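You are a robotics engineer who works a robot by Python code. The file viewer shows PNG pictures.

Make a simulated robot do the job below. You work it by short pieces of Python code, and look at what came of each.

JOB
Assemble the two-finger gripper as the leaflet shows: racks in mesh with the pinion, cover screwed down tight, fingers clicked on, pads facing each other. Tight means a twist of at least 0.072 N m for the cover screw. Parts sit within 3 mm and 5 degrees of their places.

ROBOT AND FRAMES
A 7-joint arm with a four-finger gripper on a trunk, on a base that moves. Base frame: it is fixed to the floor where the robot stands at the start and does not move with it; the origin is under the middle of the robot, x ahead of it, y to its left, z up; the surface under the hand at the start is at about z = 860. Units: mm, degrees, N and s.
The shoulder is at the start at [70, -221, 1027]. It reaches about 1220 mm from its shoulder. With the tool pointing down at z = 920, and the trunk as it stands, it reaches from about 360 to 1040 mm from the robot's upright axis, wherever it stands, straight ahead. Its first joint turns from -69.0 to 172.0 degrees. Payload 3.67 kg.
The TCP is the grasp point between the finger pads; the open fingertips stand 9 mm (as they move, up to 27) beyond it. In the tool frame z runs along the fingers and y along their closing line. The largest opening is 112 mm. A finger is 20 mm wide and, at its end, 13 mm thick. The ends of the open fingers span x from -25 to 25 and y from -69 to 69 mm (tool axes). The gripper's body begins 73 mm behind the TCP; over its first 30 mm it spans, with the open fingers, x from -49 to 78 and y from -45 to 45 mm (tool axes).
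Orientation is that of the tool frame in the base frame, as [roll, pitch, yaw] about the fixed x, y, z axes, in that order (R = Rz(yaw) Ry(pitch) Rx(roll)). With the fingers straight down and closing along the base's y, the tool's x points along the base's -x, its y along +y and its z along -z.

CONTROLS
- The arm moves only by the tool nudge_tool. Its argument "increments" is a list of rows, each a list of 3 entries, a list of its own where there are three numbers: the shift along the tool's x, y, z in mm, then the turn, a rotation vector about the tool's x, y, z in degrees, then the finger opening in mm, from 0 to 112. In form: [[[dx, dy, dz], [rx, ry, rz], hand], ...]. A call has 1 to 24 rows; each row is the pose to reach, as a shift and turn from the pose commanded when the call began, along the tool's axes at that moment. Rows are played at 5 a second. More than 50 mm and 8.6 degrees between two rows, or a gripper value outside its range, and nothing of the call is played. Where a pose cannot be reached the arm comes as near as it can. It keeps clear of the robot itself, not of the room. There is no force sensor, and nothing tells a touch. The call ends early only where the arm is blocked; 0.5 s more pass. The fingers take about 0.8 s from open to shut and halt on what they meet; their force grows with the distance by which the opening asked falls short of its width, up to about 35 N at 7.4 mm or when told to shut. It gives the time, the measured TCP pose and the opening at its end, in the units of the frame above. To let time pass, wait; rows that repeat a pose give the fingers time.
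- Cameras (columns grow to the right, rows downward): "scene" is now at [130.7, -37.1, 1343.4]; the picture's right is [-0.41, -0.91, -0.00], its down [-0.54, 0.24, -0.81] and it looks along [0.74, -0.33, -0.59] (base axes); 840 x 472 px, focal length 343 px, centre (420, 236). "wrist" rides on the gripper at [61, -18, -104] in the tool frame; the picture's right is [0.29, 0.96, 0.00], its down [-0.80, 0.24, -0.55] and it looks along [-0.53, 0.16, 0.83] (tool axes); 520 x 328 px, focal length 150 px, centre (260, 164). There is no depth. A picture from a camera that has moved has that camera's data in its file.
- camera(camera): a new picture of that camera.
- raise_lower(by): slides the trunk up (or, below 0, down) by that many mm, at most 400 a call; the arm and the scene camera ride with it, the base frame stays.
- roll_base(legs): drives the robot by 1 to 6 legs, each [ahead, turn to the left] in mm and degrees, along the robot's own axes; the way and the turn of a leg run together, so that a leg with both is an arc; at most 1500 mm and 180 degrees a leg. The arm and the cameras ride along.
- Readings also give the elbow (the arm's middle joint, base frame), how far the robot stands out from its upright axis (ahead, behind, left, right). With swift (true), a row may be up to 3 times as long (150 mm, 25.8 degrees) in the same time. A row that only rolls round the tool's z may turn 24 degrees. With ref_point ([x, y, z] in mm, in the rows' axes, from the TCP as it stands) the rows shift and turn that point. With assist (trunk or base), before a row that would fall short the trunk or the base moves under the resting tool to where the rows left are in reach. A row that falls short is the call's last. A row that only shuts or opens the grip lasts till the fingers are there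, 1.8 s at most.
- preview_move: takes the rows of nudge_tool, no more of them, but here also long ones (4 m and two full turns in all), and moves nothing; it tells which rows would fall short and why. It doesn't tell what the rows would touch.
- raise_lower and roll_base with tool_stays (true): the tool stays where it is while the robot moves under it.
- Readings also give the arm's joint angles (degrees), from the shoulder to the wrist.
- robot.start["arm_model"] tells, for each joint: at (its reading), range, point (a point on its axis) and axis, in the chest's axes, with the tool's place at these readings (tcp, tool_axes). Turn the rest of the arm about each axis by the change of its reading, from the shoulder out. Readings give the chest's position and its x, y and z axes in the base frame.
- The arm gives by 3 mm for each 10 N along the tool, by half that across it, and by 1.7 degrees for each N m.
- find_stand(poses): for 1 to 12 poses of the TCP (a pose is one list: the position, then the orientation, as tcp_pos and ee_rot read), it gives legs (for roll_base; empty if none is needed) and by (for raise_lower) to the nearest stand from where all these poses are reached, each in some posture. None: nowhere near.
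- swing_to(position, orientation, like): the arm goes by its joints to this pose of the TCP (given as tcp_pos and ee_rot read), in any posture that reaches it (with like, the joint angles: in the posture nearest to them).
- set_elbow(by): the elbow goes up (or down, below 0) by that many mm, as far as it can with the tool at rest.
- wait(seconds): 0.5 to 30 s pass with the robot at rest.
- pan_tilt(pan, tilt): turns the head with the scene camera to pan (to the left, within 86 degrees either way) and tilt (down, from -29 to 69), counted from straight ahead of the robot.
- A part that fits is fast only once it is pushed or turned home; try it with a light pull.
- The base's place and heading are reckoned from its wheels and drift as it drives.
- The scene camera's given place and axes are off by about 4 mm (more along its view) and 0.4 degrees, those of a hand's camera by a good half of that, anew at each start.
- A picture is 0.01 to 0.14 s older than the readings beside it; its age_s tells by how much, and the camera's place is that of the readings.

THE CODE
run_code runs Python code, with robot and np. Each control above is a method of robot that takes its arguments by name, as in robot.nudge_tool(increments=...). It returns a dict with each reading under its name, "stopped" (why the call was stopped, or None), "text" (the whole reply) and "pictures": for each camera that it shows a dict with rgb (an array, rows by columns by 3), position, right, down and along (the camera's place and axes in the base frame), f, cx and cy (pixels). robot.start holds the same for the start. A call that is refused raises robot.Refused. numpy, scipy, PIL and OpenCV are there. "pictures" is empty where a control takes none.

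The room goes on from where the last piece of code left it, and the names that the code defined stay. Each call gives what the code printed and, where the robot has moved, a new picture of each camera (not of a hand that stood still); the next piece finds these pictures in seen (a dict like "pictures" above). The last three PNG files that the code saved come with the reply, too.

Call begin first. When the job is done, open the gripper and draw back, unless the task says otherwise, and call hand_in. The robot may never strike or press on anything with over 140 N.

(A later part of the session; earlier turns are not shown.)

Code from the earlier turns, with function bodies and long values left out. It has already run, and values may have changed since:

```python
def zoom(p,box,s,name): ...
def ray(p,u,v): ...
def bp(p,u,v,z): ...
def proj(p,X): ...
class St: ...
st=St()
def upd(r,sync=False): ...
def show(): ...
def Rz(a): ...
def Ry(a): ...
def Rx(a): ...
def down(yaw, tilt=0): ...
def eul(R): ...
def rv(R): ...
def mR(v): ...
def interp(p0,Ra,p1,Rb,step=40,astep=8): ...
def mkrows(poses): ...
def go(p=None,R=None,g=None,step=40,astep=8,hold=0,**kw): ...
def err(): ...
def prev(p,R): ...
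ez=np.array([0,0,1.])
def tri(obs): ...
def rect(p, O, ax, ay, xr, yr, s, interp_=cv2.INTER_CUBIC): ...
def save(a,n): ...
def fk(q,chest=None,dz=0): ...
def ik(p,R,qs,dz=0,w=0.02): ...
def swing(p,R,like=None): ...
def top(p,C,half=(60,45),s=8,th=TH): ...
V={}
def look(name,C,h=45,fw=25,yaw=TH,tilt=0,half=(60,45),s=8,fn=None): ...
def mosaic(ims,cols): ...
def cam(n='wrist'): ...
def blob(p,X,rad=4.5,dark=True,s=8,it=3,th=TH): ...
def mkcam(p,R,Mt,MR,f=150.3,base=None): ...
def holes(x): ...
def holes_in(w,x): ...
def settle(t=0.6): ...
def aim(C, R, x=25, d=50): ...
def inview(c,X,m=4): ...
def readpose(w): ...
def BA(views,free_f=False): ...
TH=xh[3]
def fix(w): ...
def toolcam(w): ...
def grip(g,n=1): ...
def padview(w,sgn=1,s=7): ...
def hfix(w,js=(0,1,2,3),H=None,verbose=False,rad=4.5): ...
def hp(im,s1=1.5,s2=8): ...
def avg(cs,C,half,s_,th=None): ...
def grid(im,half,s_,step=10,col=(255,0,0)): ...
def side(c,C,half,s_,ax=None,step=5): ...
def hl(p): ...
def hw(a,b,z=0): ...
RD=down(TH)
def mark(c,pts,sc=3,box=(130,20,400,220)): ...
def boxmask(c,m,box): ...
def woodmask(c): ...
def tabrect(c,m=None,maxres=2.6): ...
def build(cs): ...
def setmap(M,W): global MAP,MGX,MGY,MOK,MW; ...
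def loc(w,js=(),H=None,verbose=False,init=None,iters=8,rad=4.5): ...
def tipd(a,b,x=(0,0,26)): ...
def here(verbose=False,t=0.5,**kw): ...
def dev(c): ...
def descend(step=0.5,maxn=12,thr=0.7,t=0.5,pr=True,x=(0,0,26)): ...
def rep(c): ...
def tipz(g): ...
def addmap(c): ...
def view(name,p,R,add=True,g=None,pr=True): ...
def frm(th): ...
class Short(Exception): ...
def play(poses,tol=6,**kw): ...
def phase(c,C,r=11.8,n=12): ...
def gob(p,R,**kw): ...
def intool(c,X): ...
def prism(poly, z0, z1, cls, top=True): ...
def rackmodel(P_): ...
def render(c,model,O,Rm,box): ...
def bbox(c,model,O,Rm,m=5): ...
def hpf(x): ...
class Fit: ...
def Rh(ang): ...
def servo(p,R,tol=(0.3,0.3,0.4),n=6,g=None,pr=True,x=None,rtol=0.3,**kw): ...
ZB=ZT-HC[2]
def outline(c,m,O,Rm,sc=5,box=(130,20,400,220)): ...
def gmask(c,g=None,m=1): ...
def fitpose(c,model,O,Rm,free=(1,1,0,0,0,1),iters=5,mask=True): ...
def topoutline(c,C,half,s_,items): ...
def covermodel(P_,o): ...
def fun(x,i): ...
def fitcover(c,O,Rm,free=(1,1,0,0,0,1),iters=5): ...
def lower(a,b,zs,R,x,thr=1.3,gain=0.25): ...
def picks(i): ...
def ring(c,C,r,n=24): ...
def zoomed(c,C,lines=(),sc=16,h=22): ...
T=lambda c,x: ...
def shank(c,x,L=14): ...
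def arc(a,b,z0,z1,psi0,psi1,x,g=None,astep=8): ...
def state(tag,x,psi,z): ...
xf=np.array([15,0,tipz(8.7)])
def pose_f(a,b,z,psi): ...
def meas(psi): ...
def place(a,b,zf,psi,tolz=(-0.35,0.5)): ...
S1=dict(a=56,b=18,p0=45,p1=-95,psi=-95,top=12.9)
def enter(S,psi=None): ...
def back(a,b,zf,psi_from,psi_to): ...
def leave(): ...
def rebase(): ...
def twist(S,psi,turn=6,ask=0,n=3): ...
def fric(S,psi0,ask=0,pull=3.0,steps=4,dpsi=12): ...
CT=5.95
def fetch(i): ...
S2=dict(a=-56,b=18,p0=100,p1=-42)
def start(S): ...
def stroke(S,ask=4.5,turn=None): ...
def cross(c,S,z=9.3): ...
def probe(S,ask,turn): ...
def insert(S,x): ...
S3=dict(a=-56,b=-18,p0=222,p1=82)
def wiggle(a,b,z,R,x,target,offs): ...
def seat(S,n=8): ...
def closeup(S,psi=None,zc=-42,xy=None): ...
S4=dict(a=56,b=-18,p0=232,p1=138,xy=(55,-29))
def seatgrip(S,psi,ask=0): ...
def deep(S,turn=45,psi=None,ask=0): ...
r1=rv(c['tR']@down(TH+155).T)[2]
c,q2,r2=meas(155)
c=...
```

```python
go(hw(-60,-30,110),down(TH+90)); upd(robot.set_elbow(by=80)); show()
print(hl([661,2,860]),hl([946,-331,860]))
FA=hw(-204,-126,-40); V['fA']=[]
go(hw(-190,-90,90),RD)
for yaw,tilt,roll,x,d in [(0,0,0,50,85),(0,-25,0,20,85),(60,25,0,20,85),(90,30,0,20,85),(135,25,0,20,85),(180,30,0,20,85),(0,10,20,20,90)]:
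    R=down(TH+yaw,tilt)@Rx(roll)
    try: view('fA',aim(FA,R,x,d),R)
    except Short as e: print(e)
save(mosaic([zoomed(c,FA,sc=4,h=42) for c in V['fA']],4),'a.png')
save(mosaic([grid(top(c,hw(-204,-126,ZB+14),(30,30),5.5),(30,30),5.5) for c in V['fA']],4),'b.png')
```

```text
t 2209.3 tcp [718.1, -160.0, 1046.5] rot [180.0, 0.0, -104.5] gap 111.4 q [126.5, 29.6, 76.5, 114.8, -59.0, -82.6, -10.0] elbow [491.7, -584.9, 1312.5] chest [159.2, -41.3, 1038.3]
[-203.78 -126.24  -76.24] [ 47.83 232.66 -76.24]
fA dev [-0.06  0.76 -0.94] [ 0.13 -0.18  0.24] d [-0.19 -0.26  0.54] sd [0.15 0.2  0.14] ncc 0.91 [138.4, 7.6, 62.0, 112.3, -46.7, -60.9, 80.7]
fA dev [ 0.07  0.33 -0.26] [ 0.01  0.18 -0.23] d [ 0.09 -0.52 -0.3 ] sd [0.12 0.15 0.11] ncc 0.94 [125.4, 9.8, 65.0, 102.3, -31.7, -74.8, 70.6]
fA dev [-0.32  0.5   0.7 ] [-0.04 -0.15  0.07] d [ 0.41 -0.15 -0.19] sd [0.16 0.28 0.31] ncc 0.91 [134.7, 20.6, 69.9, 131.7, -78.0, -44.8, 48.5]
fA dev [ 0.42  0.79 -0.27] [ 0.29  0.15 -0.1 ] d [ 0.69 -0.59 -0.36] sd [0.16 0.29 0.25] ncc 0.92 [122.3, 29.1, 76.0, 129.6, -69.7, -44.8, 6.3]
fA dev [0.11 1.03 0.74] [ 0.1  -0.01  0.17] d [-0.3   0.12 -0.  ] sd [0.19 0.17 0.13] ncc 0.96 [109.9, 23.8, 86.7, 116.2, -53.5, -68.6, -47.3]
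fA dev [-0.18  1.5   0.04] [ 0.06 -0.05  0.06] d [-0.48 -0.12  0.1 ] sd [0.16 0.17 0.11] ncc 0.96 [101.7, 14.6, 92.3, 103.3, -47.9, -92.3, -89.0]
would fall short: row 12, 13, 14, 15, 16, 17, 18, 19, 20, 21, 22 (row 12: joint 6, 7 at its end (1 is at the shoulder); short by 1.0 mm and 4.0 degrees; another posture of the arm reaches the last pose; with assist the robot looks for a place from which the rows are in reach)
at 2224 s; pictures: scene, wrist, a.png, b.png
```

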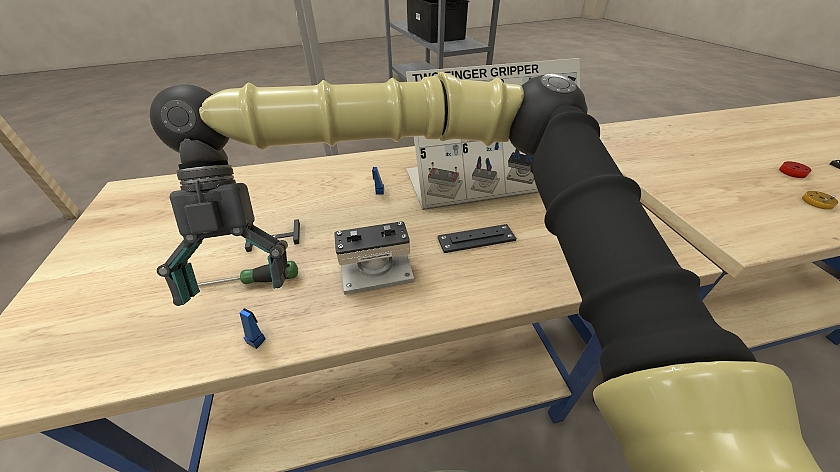

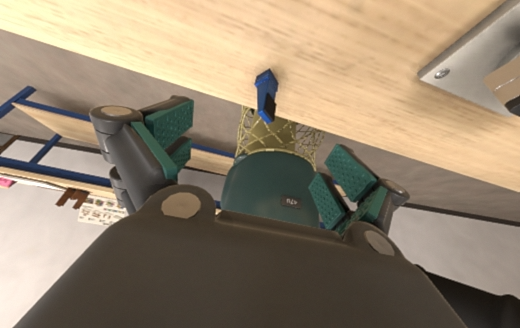

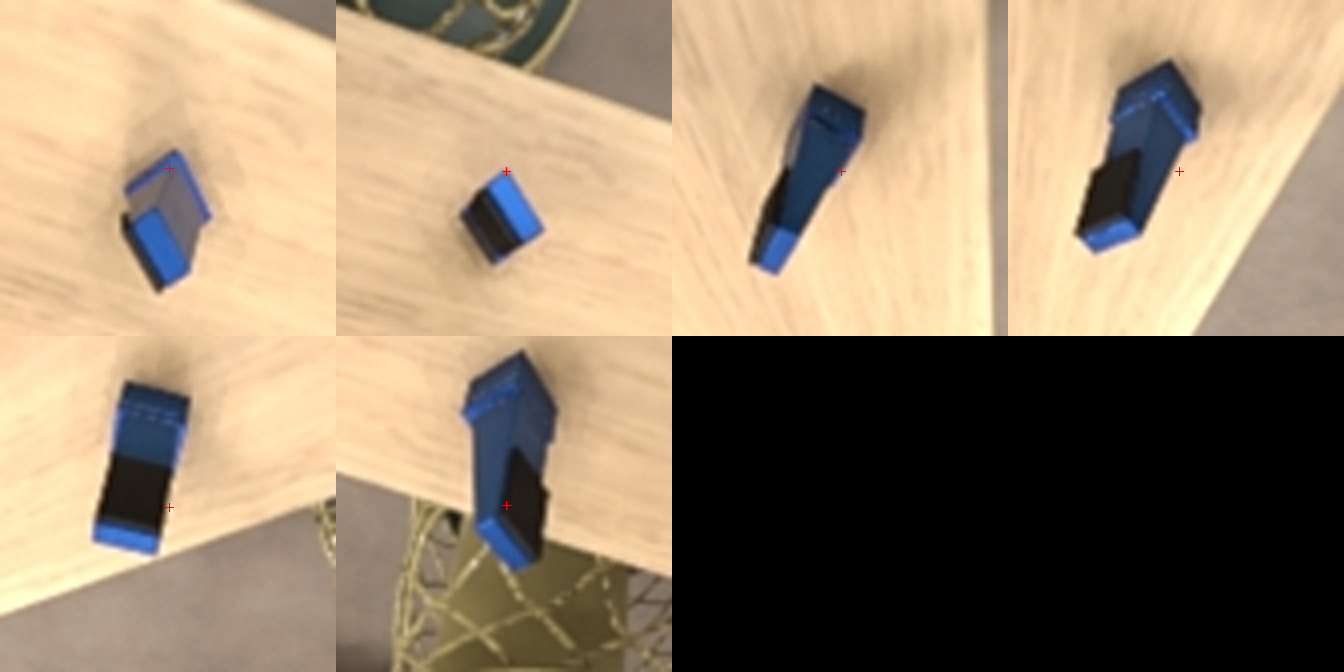

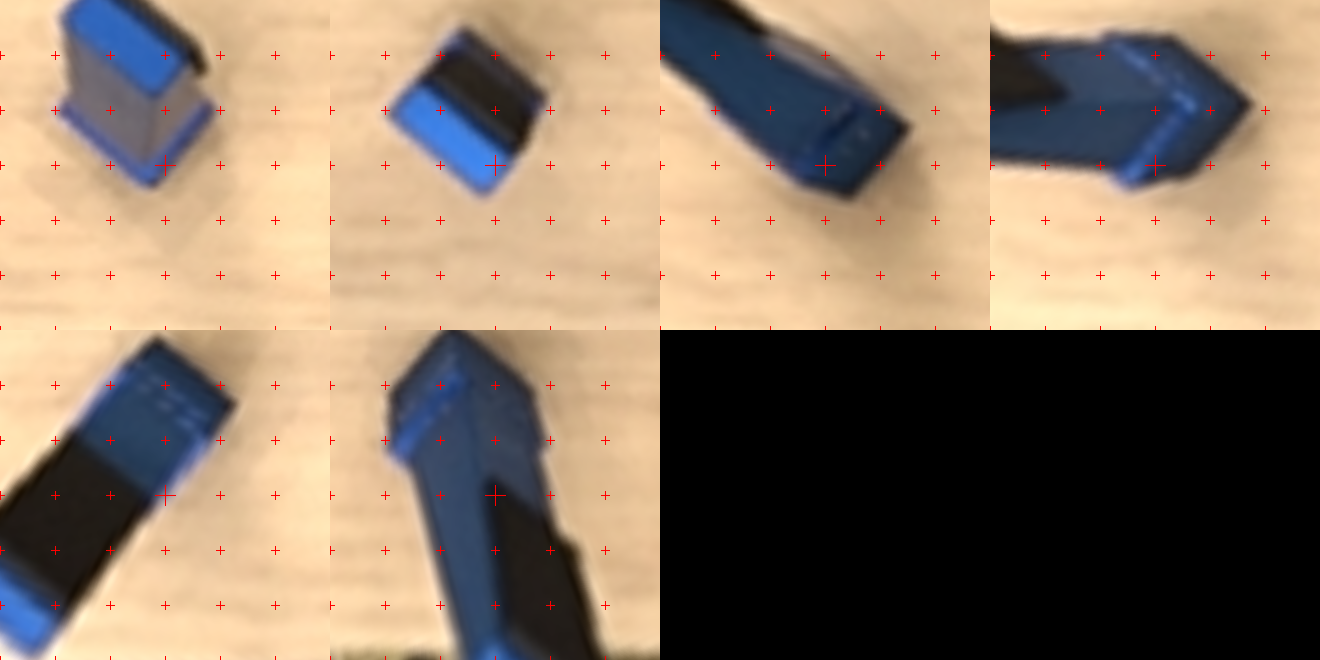

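```python
def hexa(r0,z0,r1,z1,cls):
    P0=np.array([[r0[0],r0[2],z0],[r0[1],r0[2],z0],[r0[1],r0[3],z0],[r0[0],r0[3],z0]]); P1=np.array([[r1[0],r1[2],z1],[r1[1],r1[2],z1],[r1[1],r1[3],z1],[r1[0],r1[3],z1]]); F=[]
    for i in range(4):
        j=(i+1)%4; pts=np.array([P0[i],P0[j],P1[j],P1[i]]); n=np.cross(pts[1]-pts[0],pts[3]-pts[0]); F.append((cls+'s%d'%i+('t' if cls=='l' else ''),pts,n/np.linalg.norm(n)))
    return F,[(cls+'t',P1,ez)]
def fingermodel(P_,o):
    bu,bv,hb,wv,uf0,uf1,ub0,ub1,H,pt,zp,zq,pw=P_
    base=hexa((-bu,bu,-bv,bv),0,(-bu,bu,-bv,bv),hb,'b'); blade=hexa((ub0,uf0,-wv,wv),hb,(ub1,uf1,-wv,wv),H,'l'); pad=hexa((uf1,uf1+pt,-pw,pw),zp,(uf1,uf1+pt,-pw,pw),zq,'p')
    return [base,blade,pad] if o[0]>uf1 else [base,pad,blade]
cs=V['fA']
def fun(x,i):
    O=hw(x[0],x[1],ZB); Rm=Rh(x[2]); return fingermodel(x[3:],Rm.T@(cs[i]['position']-O)),O,Rm
Xt,_=tri([(cs[i],*(np.floor(proj(cs[i],FA))-42+np.array(uv)/4)) for i,uv in [(0,(160,248)),(1,(518-336,205)),(2,(775-672,250)),(3,(1113-1008,235)),(4,(126,538-336)),(5,(506-336,542-336))]]); print(hl(Xt)-[0,0,ZB],_)
H_=hl(Xt)[2]-ZB; uc=(hl(Xt)[:2]-[-208.5,-115.5])@[np.cos(np.radians(51)),np.sin(np.radians(51))]; print(uc)
x0=np.r_[-208.5,-115.5,51, 10,10.5,17,8.5,8,8,-8,1.5,H_,2,H_-27,H_-1,8]
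F=Fit(cs,fun,[gmask(c) for c in cs]); x=F.run(x0,[.3,.3,.6]+[0]*13,4); x=F.run(x,[.3,.3,.6]+[.3]*13,6); xa=F.run(x,[.2,.2,.4]+[.2]*13,5); print(xa,F.sd)
save(F.pic(6,6,(240,370)),'a.png')
```

```text
[-204.98 -110.94   66.37] [array([0.21, 0.05]), array([-1.02,  0.78]), array([0.89, 0.04]), array([-0.39,  0.1 ]), array([ 0.18, -0.21]), array([-0.45,  0.5 ])]
5.756653354002191
[-209.23 -115.9    50.05    9.61   10.54   16.4     8.45    9.25    9.32   -7.2     3.43   67.21    3.12   42.95   67.27    8.31] [0.02 0.02 0.06 0.02 0.02 0.05 0.03 0.05 0.05 0.05 0.04 0.05 0.05 0.07 0.05 0.02]
at 2224 s; pictures: a.png
```

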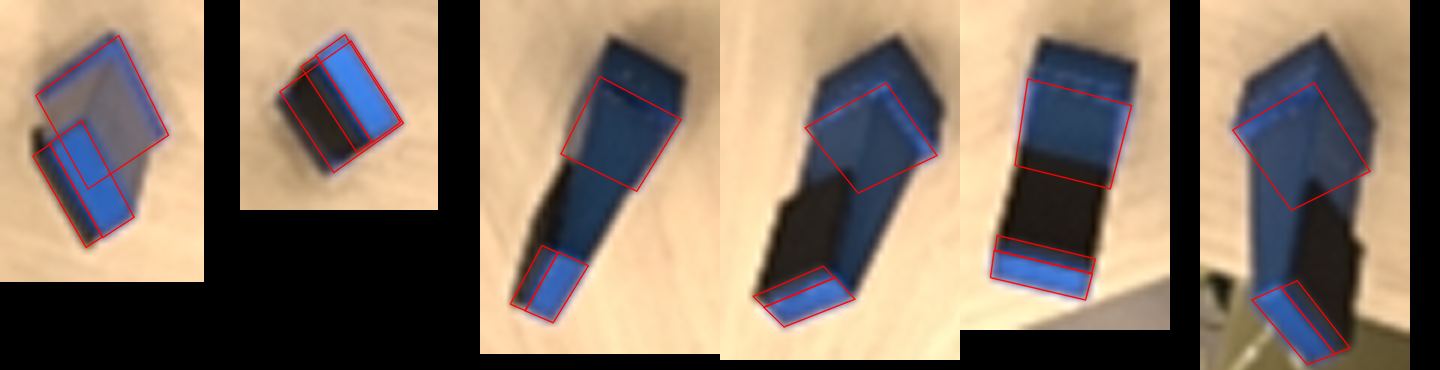

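```python
FP=xa[3:].copy()
def fitfinger(c,O,Rm,free=(1,1,0,0,0,1),iters=5):
    def fun(x,i):
        O2=O+Rm@x[:3]; R2=Rm@mR(x[3:]); return fingermodel(FP,R2.T@(c['position']-O2)),O2,R2
    F=Fit([c],fun,[gmask(c,m=0)]); x=F.run(np.zeros(6),np.array(free)*[.2,.2,.4,.5,.5,.4],iters)
    m,O2,R2=fun(x,0); return O2,R2,x,F,m
def foutline(c,O,Rm,sc=10,box=(230,85,320,175)):
    m=fingermodel(FP,Rm.T@(c['position']-O)); bu,bv=FP[:2]
    m=m+[([],[('x',np.array([[-bu,-bv,0],[bu,-bv,0],[bu,bv,0],[-bu,bv,0]]),ez)])]
    return outline(c,m,O,Rm,sc,box)
fx=np.array([13.5,0,tipz(17)+16.4+1.5])
OF=hw(xa[0],xa[1],ZB); RF_=down(TH+xa[2]+90)
gob(OF+ez*85-RF_@fx,RF_,g=32); show()
c=servo(OF+ez*58,RF_,x=fx,tol=(.8,.8,1))
O,Rm,x,F,m=fitfinger(c,OF,Rh(xa[2])); print(x,F.sd)
c=servo(OF+ez*6,RF_,x=fx,tol=(.6,.6,1),step=12)
c=servo(OF,RF_,x=fx,tol=(.35,.35,.6),step=4)
O,Rm,x,F,m=fitfinger(c,OF,Rh(xa[2])); print(x,F.sd)
save(foutline(c,OF,Rh(xa[2])),'a.png')
```

```text
t 2226.0 tcp [665.3, 16.9, 988.7] rot [179.9, -0.1, -54.6] gap 32.0 q [120.4, 12.1, 83.1, 115.7, -62.8, -77.8, -40.4] elbow [587.8, -452.3, 1295.6] chest [160.4, -41.4, 1039.1]
 servo 0 [-0.94  0.85 -0.89] [-0.11  0.01 -0.14] ncc 0.94
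 servo 1 [ 0.02  0.05 -0.13] [-0.1   0.05 -0.14] ncc 0.94
[-0.08 -0.09  0.    0.    0.   -0.05] [0.04 0.05 0.2 ]
 servo 0 [ 0.35 -1.11 -0.13] [-0.1   0.04 -0.15] ncc 0.95
 servo 1 [0.85 0.06 0.78] [-0.05  0.05 -0.16] ncc 0.95
 servo 2 [-0.03  0.39 -0.5 ] [-0.1   0.02 -0.14] ncc 0.95
 servo 0 [ 0.33 -0.01 -0.08] [-0.1   0.02 -0.15] ncc 0.95
[-0.    0.1   0.    0.    0.    0.53] [0.02 0.02 0.11]
at 2233 s; pictures: scene, wrist, a.png
```

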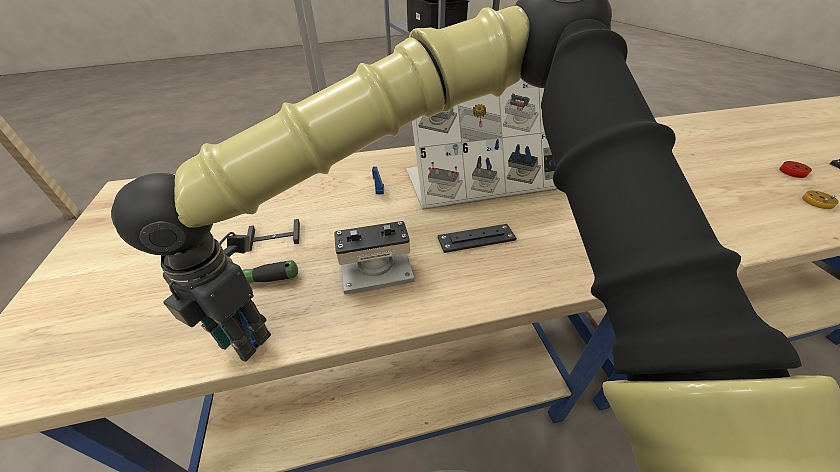

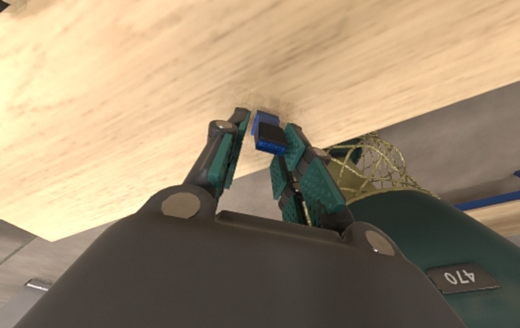

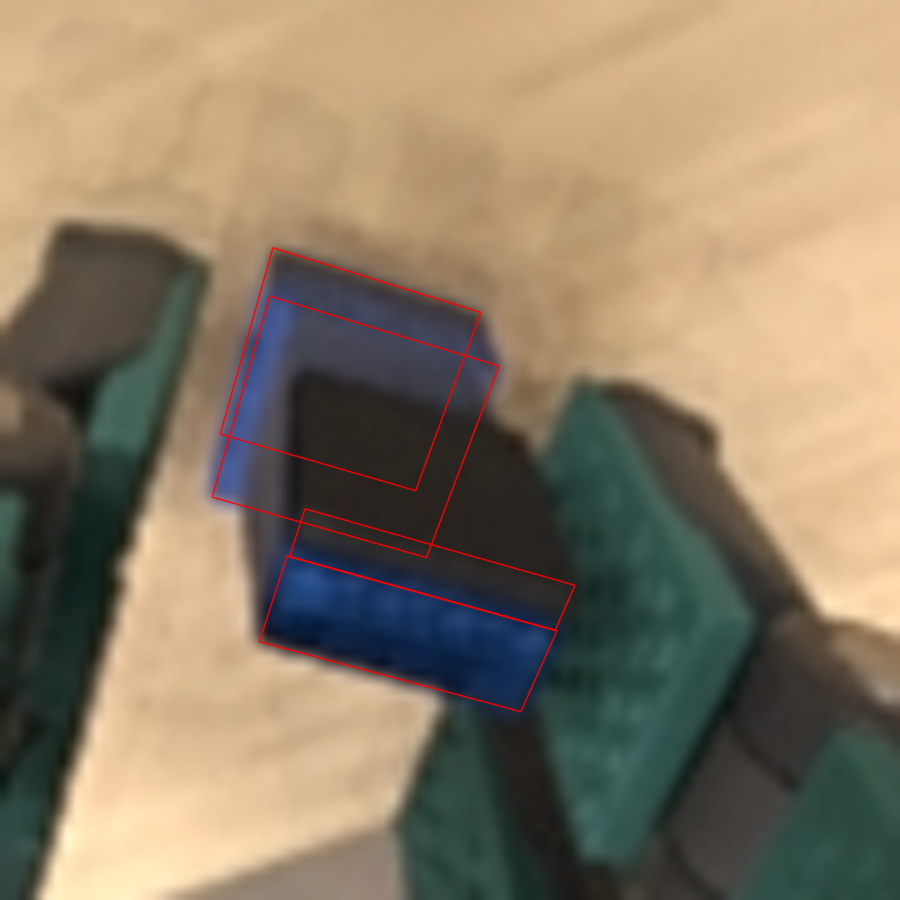

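```python
grip(0); c=here(); print('gap',st.gap)
O,Rm,x,F,m=fitfinger(c,OF,Rh(xa[2])); Ot=intool(c,O); Rt=c['tR'].T@Rm; print(x,Ot,eul(Rt))
go(st.cp+ez*30,step=10); c=here()
O,Rm,x,F,m=fitfinger(c,T(c,Ot),c['tR']@Rt); Ot2=intool(c,O); print(x,Ot2,eul(c['tR'].T@Rm))
im0=foutline(c,T(c,Ot),c['tR']@Rt,sc=7)
go(st.cp+ez*95); gob(hw(-31-42,-5,35)-down(TH+90)@Ot,down(TH+90)); c=here(); V['post']=[c]
save(im0,'a.png'); save(grid(top(c,hw(-31,0,19.5),(16,16),22),(16,16),22,2),'b.png')
```

```text
gap 18.1
[ 0.12 -0.15  0.    0.    0.    0.98] [13.26 -0.17 45.15] [-179.9    -0.07   -1.14]
[-0.16  0.03  0.    0.    0.   -1.25] [13.09 -0.19 45.15] [-179.9    -0.07    0.12]
at 2239 s; pictures: scene, wrist, a.png, b.png
```

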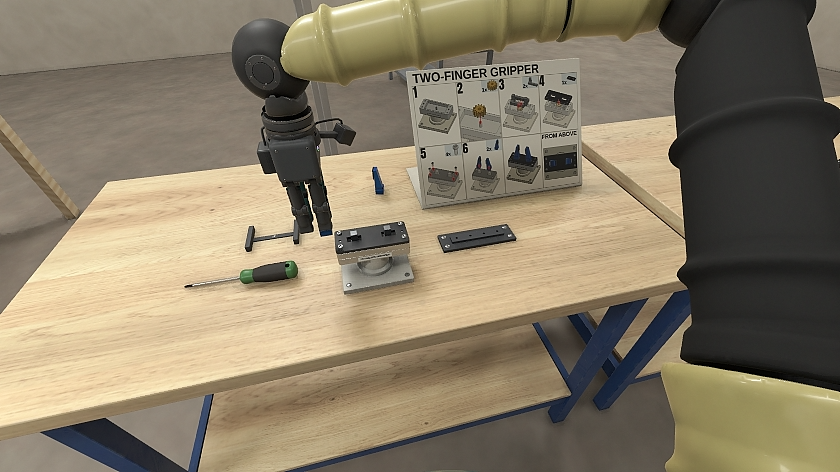

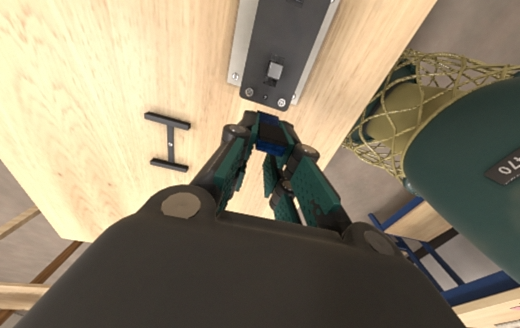

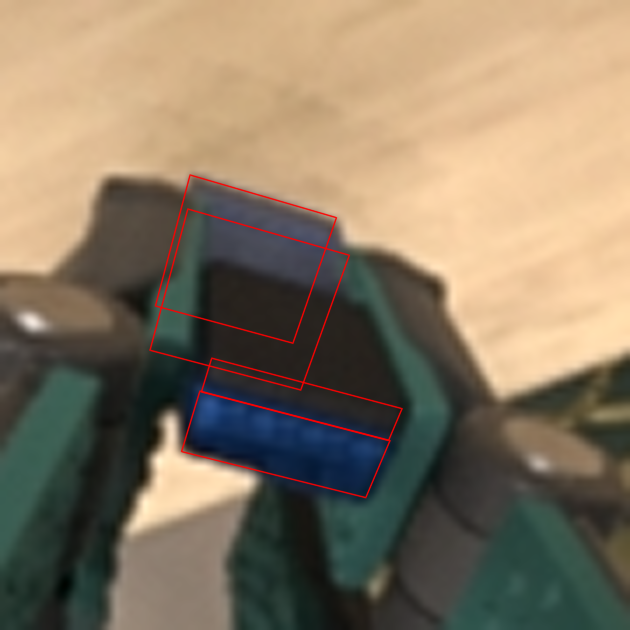

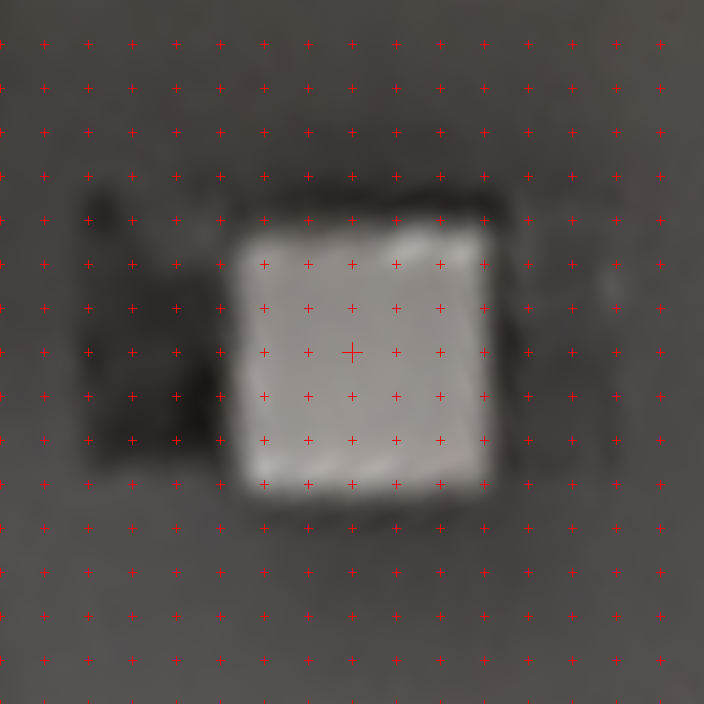

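```python
for da,db in [(-36,6),(-48,0)]:
    gob(hw(-31+da,db,28)-down(TH+90)@Ot,down(TH+90)); V['post'].append(here())
def fitpost(cs,a0):
    def fun(x,i):
        return [prism([(-x[3],-x[3]),(x[3],-x[3]),(x[3],x[3]),(-x[3],x[3])],CT+6,19.5,'p')],hw(x[0],x[1],0),Rh(x[2])
    F=Fit(cs,fun,[gmask(c) for c in cs]); x=F.run([a0,0,0,5.8],[.2,.2,.8,.2],6); return x,F
xp,F=fitpost(V['post'],-30.6); print(xp,F.sd)
for c in V['post']: print(fitpost([c],-30.6)[0])
save(F.pic(12,3,(360,360)),'a.png')
```

```text
[-30.5   -0.47   1.35   5.6 ] [0.02 0.03 0.16 0.02]
[-30.55  -0.61   0.95   5.6 ]
[-30.48  -0.4    1.45   5.65]
[-30.45  -0.51   1.02   5.56]
at 2241 s; pictures: scene, wrist, a.png
```

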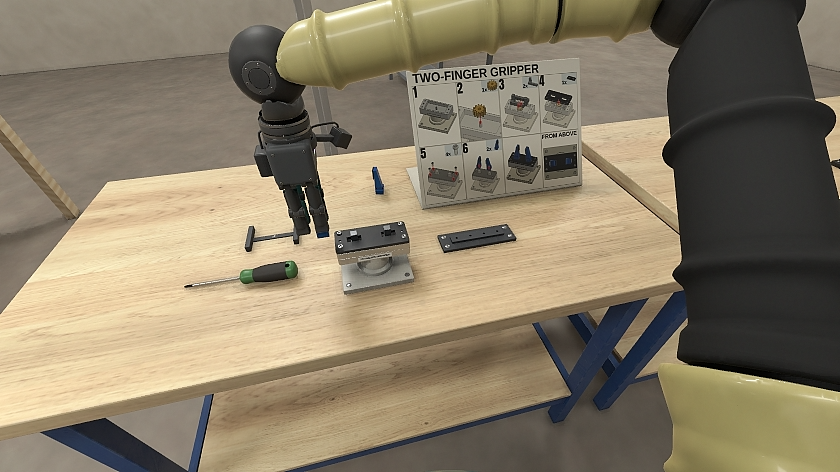

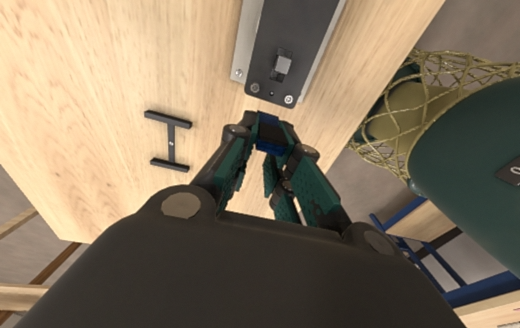

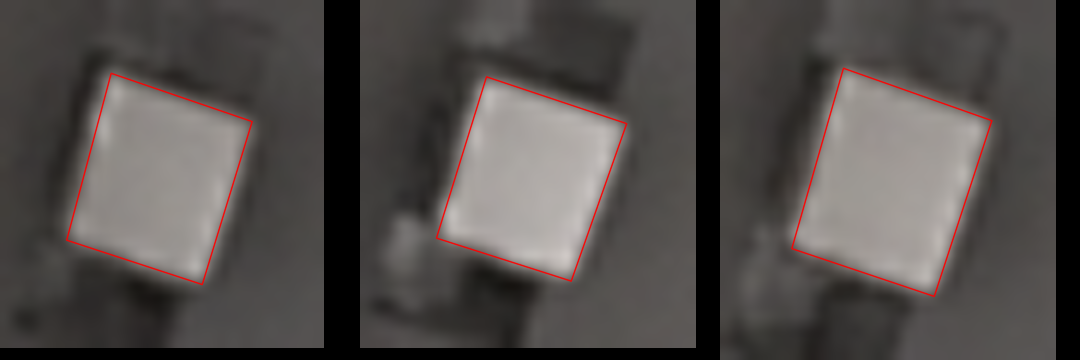

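```python
Ot=np.array([13.17,-0.08,45.15]); Rt=Rx(180); R5=Rh(1.0)@Rt.T
gob(hw(-30.5,-0.45,32)-R5@Ot,R5)
c=servo(hw(-30.5,-0.45,25),R5,x=Ot,tol=(.4,.4,.8))
c=servo(hw(-30.5,-0.45,21.5),R5,x=Ot,tol=(.3,.3,.7))
o=lower(-30.5,-0.45,[20,18.8,17.5,16,14,12,10.5,9,8,7,6,5],R5,Ot,thr=1.5); c=o[-1]
save(foutline(c,T(c,Ot),c['tR']@Rt,sc=8),'a.png')
```

```text
servo 0 [-1.37  0.31  0.15] [-0.11 -0.18  0.13] ncc 0.95
 servo 1 [-0.07  0.33  0.77] [-0.1  -0.18  0.13] ncc 0.96
 servo 0 [ 0.01 -0.47 -0.08] [-0.09 -0.17  0.12] ncc 0.93
 servo 1 [-0.01 -0.44 -0.06] [-0.11 -0.18  0.13] ncc 0.96
 servo 2 [-0.01 -0.46 -0.08] [-0.11 -0.18  0.13] ncc 0.95
 servo 3 [ 0.01 -0.45 -0.07] [-0.1  -0.18  0.13] ncc 0.96
 servo 4 [0.66 0.72 0.54] [-0.1  -0.18  0.13] ncc 0.95
 servo 5 [0.62 0.71 0.59] [-0.09 -0.18  0.14] ncc 0.95
z 20.0 at [-29.57  -0.05  19.87] lag -0.13 rot [ 0.19 -0.05  0.13] gap 18.1 ncc 0.95
z 18.8 at [-30.29   0.28  18.51] lag -0.29 rot [ 0.18 -0.05  0.13] gap 18.1 ncc 0.94
z 17.5 at [-30.99  -0.26  17.17] lag -0.33 rot [ 0.2  -0.11  0.13] gap 18.1 ncc 0.95
z 16.0 at [-31.    -0.72  15.77] lag -0.23 rot [ 0.28 -0.04  0.14] gap 18.1 ncc 0.93
z 14.0 at [-30.67  -0.6   14.37] lag 0.37 rot [ 0.2  -0.06  0.13] gap 18.1 ncc 0.96
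z 12.0 at [-30.54  -0.7   12.17] lag 0.17 rot [ 0.25 -0.06  0.14] gap 18.1 ncc 0.94
z 10.5 at [-30.56  -0.37  10.63] lag 0.13 rot [ 0.19 -0.06  0.14] gap 18.1 ncc 0.95
z 9.0 at [-30.32  -0.17   9.25] lag 0.25 rot [ 0.2  -0.05  0.13] gap 18.1 ncc 0.95
z 8.0 at [-30.87  -0.48   7.83] lag -0.17 rot [ 0.23 -0.08  0.14] gap 18.1 ncc 0.95
z 7.0 at [-30.68  -0.29   8.15] lag 1.15 rot [ 0.17 -0.09  0.15] gap 18.1 ncc 0.95
z 6.0 at [-30.62  -0.26   8.14] lag 2.14 rot [ 0.12 -0.08  0.14] gap 18.1 ncc 0.93
at 2261 s; pictures: scene, wrist, a.png
```

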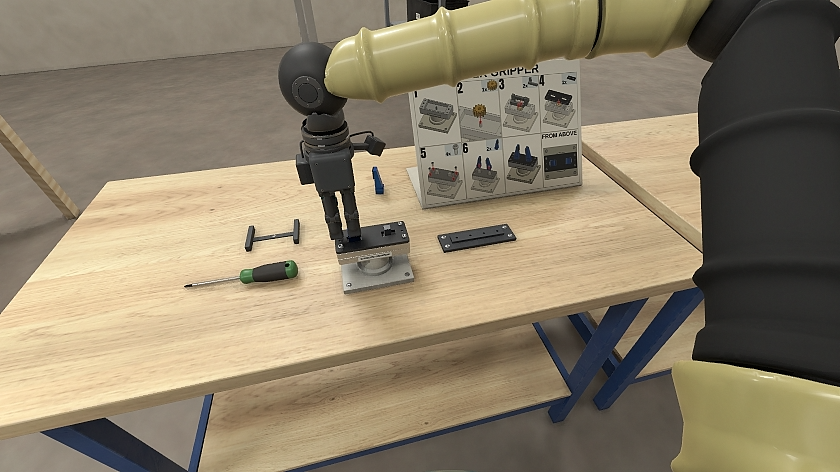

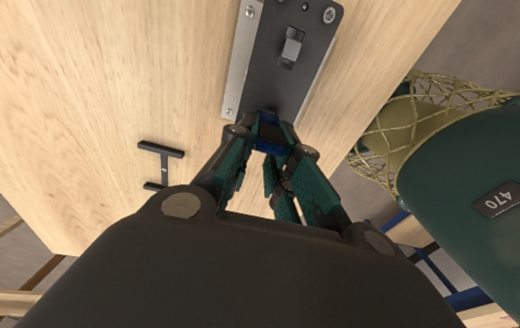

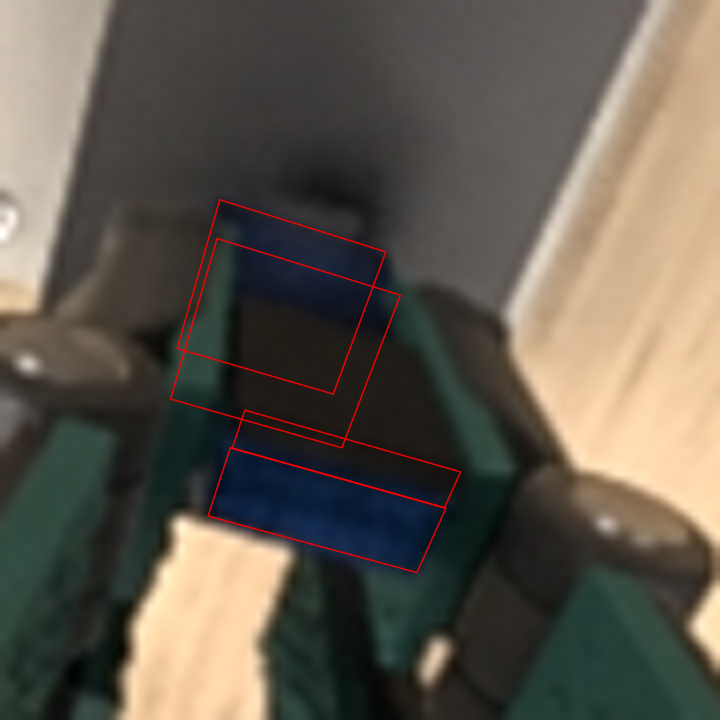

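```python
def press(a,b,R,x,zs,z0):
    for z in zs:
        play([(hw(a,b,z)-R@x-st.b,mR(-st.bR)@R,st.g)],tol=14); c=here(); q=hl(T(c,x))
        print('cmd %.1f'%z,'at',q,'force %.0f N'%((q[2]-z)/0.3),'rot',Rz(TH-90).T@rv(c['tR']@R.T),'gap',st.gap)
        if q[2]<z0-1.0: break
    return c,q,z
c,q,z=press(-30.6,-0.35,R5,Ot,[5,4,3,2,1,0],8.14)
O,Rm,x,F,m=fitfinger(c,T(c,Ot),c['tR']@Rt,free=(1,1,1,0,0,0)); print('in-hand change',x)
save(foutline(c,T(c,Ot),c['tR']@Rt,sc=8),'a.png')
```

```text
cmd 5.0 at [-30.64  -0.25   8.15] force 10 N rot [ 0.12 -0.11  0.14] gap 18.1
cmd 4.0 at [-30.63  -0.21   8.14] force 14 N rot [ 0.12 -0.13  0.14] gap 18.1
cmd 3.0 at [-30.67  -0.26   8.13] force 17 N rot [ 0.15 -0.17  0.14] gap 18.1
cmd 2.0 at [-30.65  -0.24   8.12] force 20 N rot [ 0.15 -0.19  0.14] gap 18.1
cmd 1.0 at [-30.68  -0.29   8.09] force 24 N rot [ 0.18 -0.24  0.14] gap 18.1
cmd 0.0 at [-30.68  -0.22   8.06] force 27 N rot [ 0.28 -0.27  0.15] gap 18.1
in-hand change [1.17 0.72 3.22 0.   0.   0.  ]
at 2266 s; pictures: scene, wrist, a.png
```

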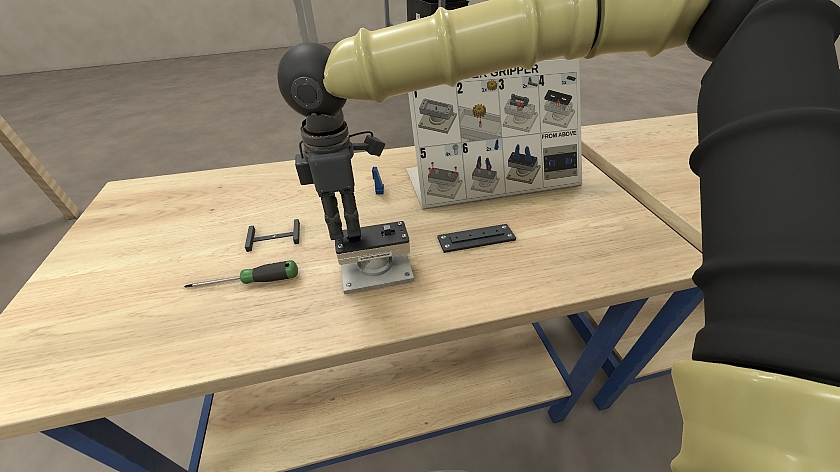

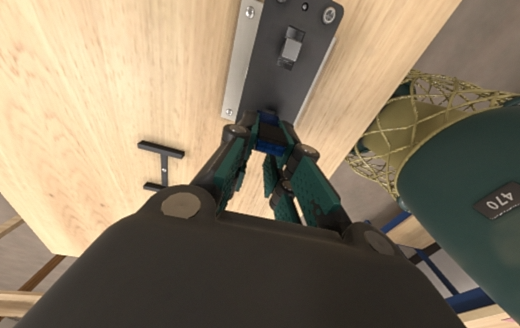

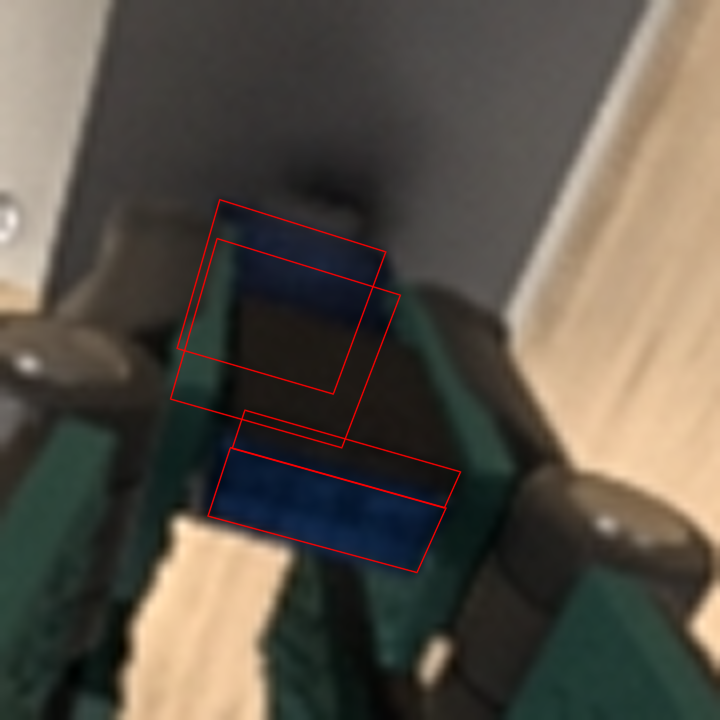

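```python
def pull(a,b,R,x,zs):
    for z in zs:
        play([(hw(a,b,z)-R@x-st.b,mR(-st.bR)@R,st.g)],tol=14); c=here(); q=hl(T(c,x))
        print('cmd %.1f'%z,'at',q,'pull %.1f N'%((z-q[2])/0.3),'rot',Rz(TH-90).T@rv(c['tR']@R.T),'gap',st.gap)
    return c
c=pull(-30.6,-0.35,R5,Ot,[4,8.1,9.3,10.5,11.3,8.0])
```

```text
cmd 4.0 at [-30.7   -0.23   8.06] pull -13.5 N rot [ 0.27 -0.19  0.14] gap 18.1
cmd 8.1 at [-29.73  -0.28   8.12] pull -0.1 N rot [ 0.28 -0.1   0.17] gap 18.1
cmd 9.3 at [-29.69  -0.38   8.28] pull 3.4 N rot [ 0.44 -0.03  0.17] gap 18.1
cmd 10.5 at [-29.59  -0.34   8.71] pull 6.0 N rot [0.31 0.07 0.14] gap 18.1
cmd 11.3 at [-29.57  -0.35   8.69] pull 8.7 N rot [0.31 0.07 0.14] gap 18.1
cmd 8.0 at [-30.13  -0.06   8.09] pull -0.3 N rot [ 0.21 -0.09  0.13] gap 18.1
at 2271 s; pictures: scene, wrist
```

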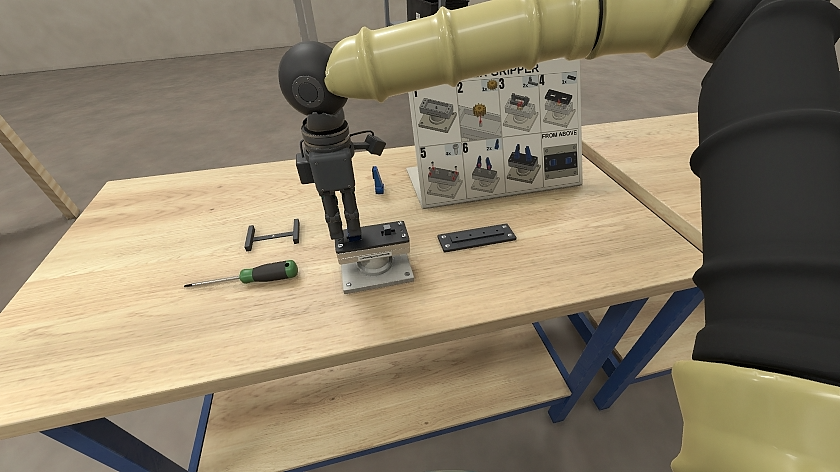

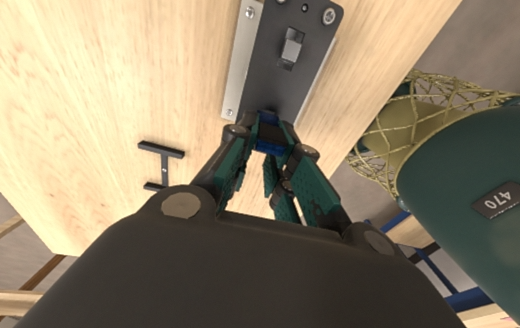

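```python
for a in (-32,-34,-32.5,-31):
    gob(hw(a,-0.3,8.3)-R5@Ot,R5,step=1); c=here(); print(a,'finger',hl(T(c,Ot)),'other post',fitpost([c],-hl(T(c,Ot))[0])[0])
c=servo(hw(-31,-0.25,8.2),R5,x=Ot,tol=(.35,.6,.5),n=4,rtol=1)
grip(30); c=here(); print(hl(T(c,Ot))); go(st.cp+ez*70,step=12)
```

```text
-32 finger [-30.96  -0.21   8.12] other post [29.37  0.31  1.19  5.58]
-34 finger [-32.24   0.18   8.12] other post [31.03 -0.01  1.17  5.22]
-32.5 finger [-32.2    0.16   8.1 ] other post [30.87  0.05  1.15  5.39]
-31 finger [-30.74   0.14   8.36] other post [30.77  0.38  0.96  5.67]
 servo 0 [0.23 0.39 0.2 ] [-0.05 -0.17  0.08] ncc 0.94
[-30.49   0.33   8.19]
at 2279 s; pictures: scene, wrist
```

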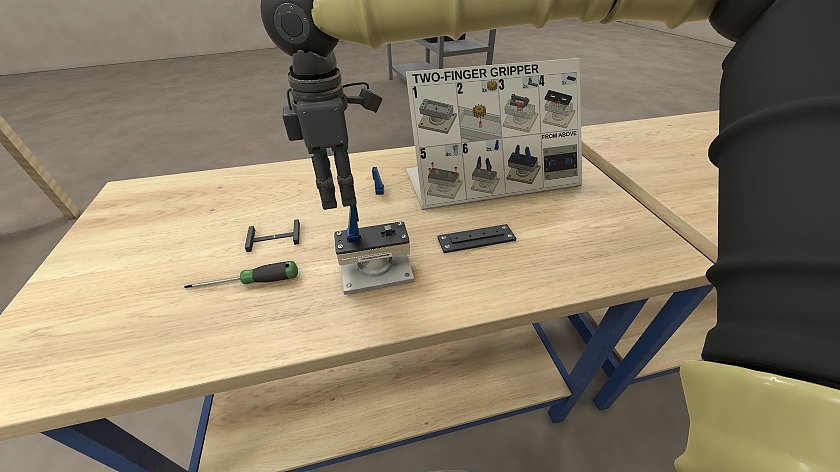

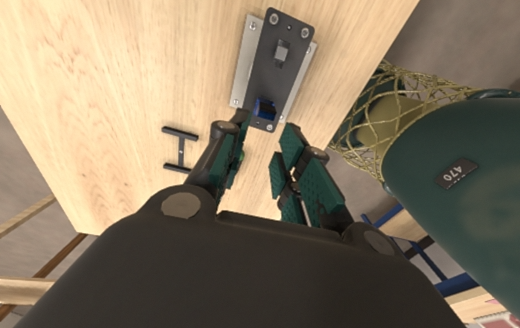

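```python
rebase(); go(hw(-40,20,135),g=70); go(hw(-10,150,135),RD); FB=hw(48,240,-40); V['fB2']=[]
for yaw,tilt,roll,x,y,d in [(0,0,0,30,-15,85),(0,25,0,15,-15,85),(-45,20,0,15,-10,85),(-95,0,0,45,0,85),(-95,15,0,25,0,85)]:
    R=down(TH+yaw,tilt)@Rx(roll)
    try: view('fB2',FB-R@np.array([x,y,d]),R)
    except Short as e: print(e)
cs=V['fB2']
save(mosaic([zoomed(c,FB,sc=4,h=36) for c in cs],5),'a.png')
save(mosaic([grid(top(c,hw(48,240,ZB+16.4),(25,25),5.5),(25,25),5.5) for c in cs],5),'b.png'); show()
```

```text
fB2 dev [ 0.84 -0.01  1.34] [-0.03  0.11 -0.04] d [-0.11 -0.55  0.33] sd [0.16 0.16 0.22] ncc 0.95 [122.7, 20.5, 53.7, 76.8, -54.0, -77.2, 42.8]
fB2 dev [-0.09  0.24  0.47] [-0.05 -0.13 -0.21] d [ 0.11 -0.14  0.65] sd [0.14 0.18 0.18] ncc 0.96 [134.7, 24.5, 45.7, 102.1, -76.8, -52.9, 66.6]
fB2 dev [ 0.23  0.38 -0.82] [0.13 0.1  0.03] d [0.12 0.25 0.26] sd [0.12 0.14 0.08] ncc 0.96 [133.8, 14.1, 41.9, 90.5, -64.3, -66.6, 100.8]
fB2 dev [ 1.07  0.21 -0.26] [0.11 0.07 0.09] d [0.32 0.45 0.07] sd [0.07 0.13 0.1 ] ncc 0.96 [132.9, 21.0, 38.5, 84.9, -44.0, -68.6, 131.4]
fB2 dev [ 0.14 -0.39 -0.18] [0.25 0.3  0.18] d [-0.83  0.14 -0.62] sd [0.09 0.19 0.09] ncc 0.94 [132.8, 9.9, 36.0, 80.4, -46.5, -76.0, 135.5]
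t 2292.4 tcp [953.0, -334.4, 985.3] rot [179.7, 14.7, 70.7] gap 70.2 q [132.8, 9.9, 36.0, 80.4, -46.5, -76.0, 135.5] elbow [547.3, -433.3, 1367.9] chest [159.6, -42.0, 1038.3]
at 2292 s; pictures: scene, wrist, a.png, b.png
```

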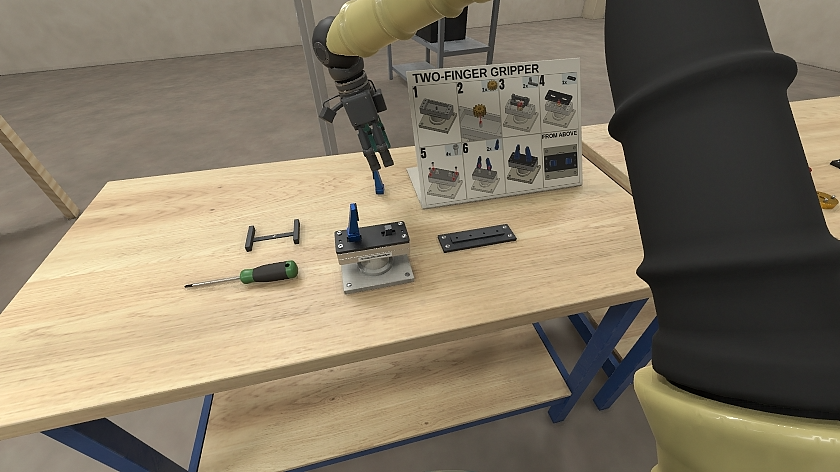

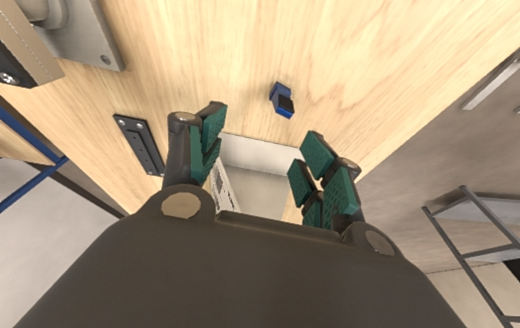

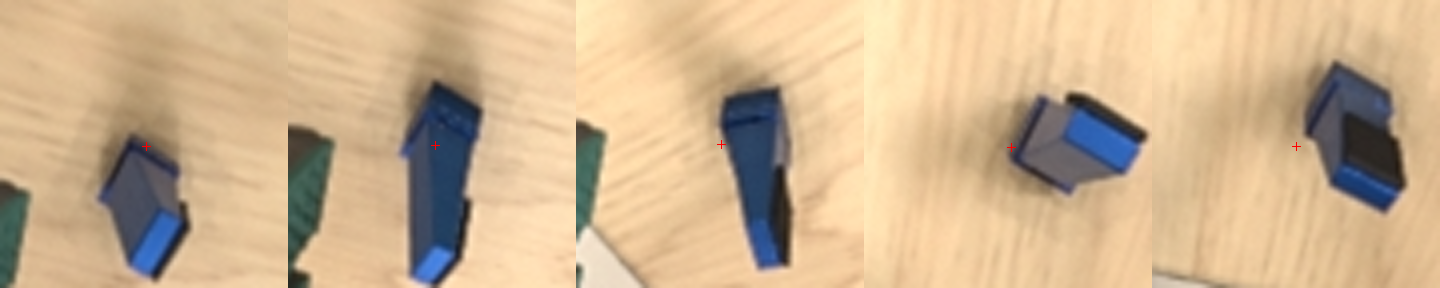

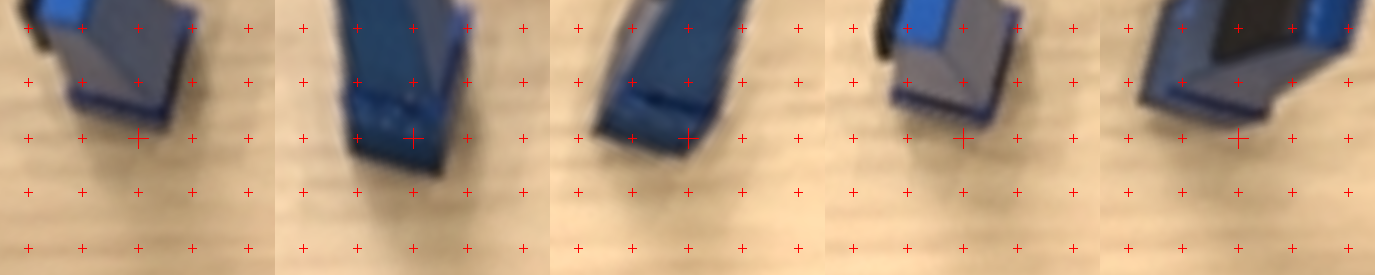

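```python
import inspect
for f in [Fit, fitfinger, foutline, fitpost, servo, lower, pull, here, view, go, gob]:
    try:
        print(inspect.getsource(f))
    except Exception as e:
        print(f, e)
cs=V['fB2']
print(len(cs))
fun=lambda x,i:(fingermodel(FP,Rh(x[2]).T@(cs[i]['position']-hw(x[0],x[1],ZB))),hw(x[0],x[1],ZB),Rh(x[2]))
F=Fit(cs,fun,[gmask(c) for c in cs])
xB=F.run([46.5,255,165],[.3,.3,.6],6)
print(xB)
```

```text
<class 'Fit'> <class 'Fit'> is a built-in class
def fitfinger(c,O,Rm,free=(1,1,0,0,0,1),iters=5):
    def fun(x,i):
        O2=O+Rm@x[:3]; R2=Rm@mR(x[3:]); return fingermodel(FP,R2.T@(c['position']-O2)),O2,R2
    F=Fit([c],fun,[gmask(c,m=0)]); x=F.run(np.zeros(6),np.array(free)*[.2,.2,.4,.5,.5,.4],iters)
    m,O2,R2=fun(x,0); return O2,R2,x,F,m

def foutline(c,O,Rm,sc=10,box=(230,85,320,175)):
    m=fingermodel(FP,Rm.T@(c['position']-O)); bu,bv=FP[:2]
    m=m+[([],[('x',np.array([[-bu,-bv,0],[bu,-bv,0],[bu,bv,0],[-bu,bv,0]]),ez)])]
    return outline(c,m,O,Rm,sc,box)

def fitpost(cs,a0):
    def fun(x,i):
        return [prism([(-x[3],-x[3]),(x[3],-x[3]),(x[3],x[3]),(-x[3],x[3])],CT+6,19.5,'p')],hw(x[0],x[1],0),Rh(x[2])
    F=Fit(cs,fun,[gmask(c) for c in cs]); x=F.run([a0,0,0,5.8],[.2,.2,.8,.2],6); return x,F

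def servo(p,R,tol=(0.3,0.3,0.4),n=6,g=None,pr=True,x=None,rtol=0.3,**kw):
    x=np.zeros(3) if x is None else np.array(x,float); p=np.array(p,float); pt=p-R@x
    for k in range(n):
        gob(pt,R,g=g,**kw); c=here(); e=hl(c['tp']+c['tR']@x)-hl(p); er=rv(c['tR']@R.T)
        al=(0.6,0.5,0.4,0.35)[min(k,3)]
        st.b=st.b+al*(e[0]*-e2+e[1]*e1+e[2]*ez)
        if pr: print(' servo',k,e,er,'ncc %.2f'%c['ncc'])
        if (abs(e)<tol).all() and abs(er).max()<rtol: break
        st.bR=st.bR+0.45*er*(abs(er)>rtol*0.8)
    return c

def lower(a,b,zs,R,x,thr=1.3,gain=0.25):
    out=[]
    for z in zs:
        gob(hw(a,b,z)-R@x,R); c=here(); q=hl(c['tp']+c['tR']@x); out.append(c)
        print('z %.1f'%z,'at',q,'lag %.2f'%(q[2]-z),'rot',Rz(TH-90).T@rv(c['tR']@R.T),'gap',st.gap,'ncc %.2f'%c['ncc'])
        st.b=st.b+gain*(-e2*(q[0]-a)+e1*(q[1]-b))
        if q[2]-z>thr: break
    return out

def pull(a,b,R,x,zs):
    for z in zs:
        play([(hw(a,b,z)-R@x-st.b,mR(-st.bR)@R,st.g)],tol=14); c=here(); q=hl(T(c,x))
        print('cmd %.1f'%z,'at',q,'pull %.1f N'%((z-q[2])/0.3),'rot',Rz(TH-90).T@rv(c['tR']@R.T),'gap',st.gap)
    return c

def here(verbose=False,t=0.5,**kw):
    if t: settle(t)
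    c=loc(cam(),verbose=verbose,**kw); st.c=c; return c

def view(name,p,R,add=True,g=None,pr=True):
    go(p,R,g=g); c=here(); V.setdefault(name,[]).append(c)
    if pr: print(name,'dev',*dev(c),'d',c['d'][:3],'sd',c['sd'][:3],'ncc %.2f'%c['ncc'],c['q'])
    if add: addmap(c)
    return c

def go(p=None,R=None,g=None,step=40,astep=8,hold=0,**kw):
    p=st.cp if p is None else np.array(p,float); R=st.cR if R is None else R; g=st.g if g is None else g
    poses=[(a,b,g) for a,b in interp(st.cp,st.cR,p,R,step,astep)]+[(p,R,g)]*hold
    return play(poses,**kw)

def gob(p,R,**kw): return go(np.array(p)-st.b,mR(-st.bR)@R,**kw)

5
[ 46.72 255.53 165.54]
at 2292 s; pictures: none, as the robot has not moved
```

```python
OB=hw(xB[0],xB[1],ZB); RB=Rh(xB[2])
ims=[]
for c in cs:
    u,v=proj(c,OB+[0,0,35]); box=(int(u)-45,int(v)-45,int(u)+45,int(v)+45)
    ims.append(foutline(c,OB,RB,sc=5,box=box))
save(mosaic(ims,3),'a.png'); print(F.sd); show()
```

```text
[0.01 0.02 0.08]
t 2292.4 tcp [953.0, -334.4, 985.3] rot [179.7, 14.7, 70.7] gap 70.2 q [132.8, 9.9, 36.0, 80.4, -46.5, -76.0, 135.5] elbow [547.3, -433.3, 1367.9] chest [159.6, -42.0, 1038.3]
at 2292 s; pictures: a.png
```

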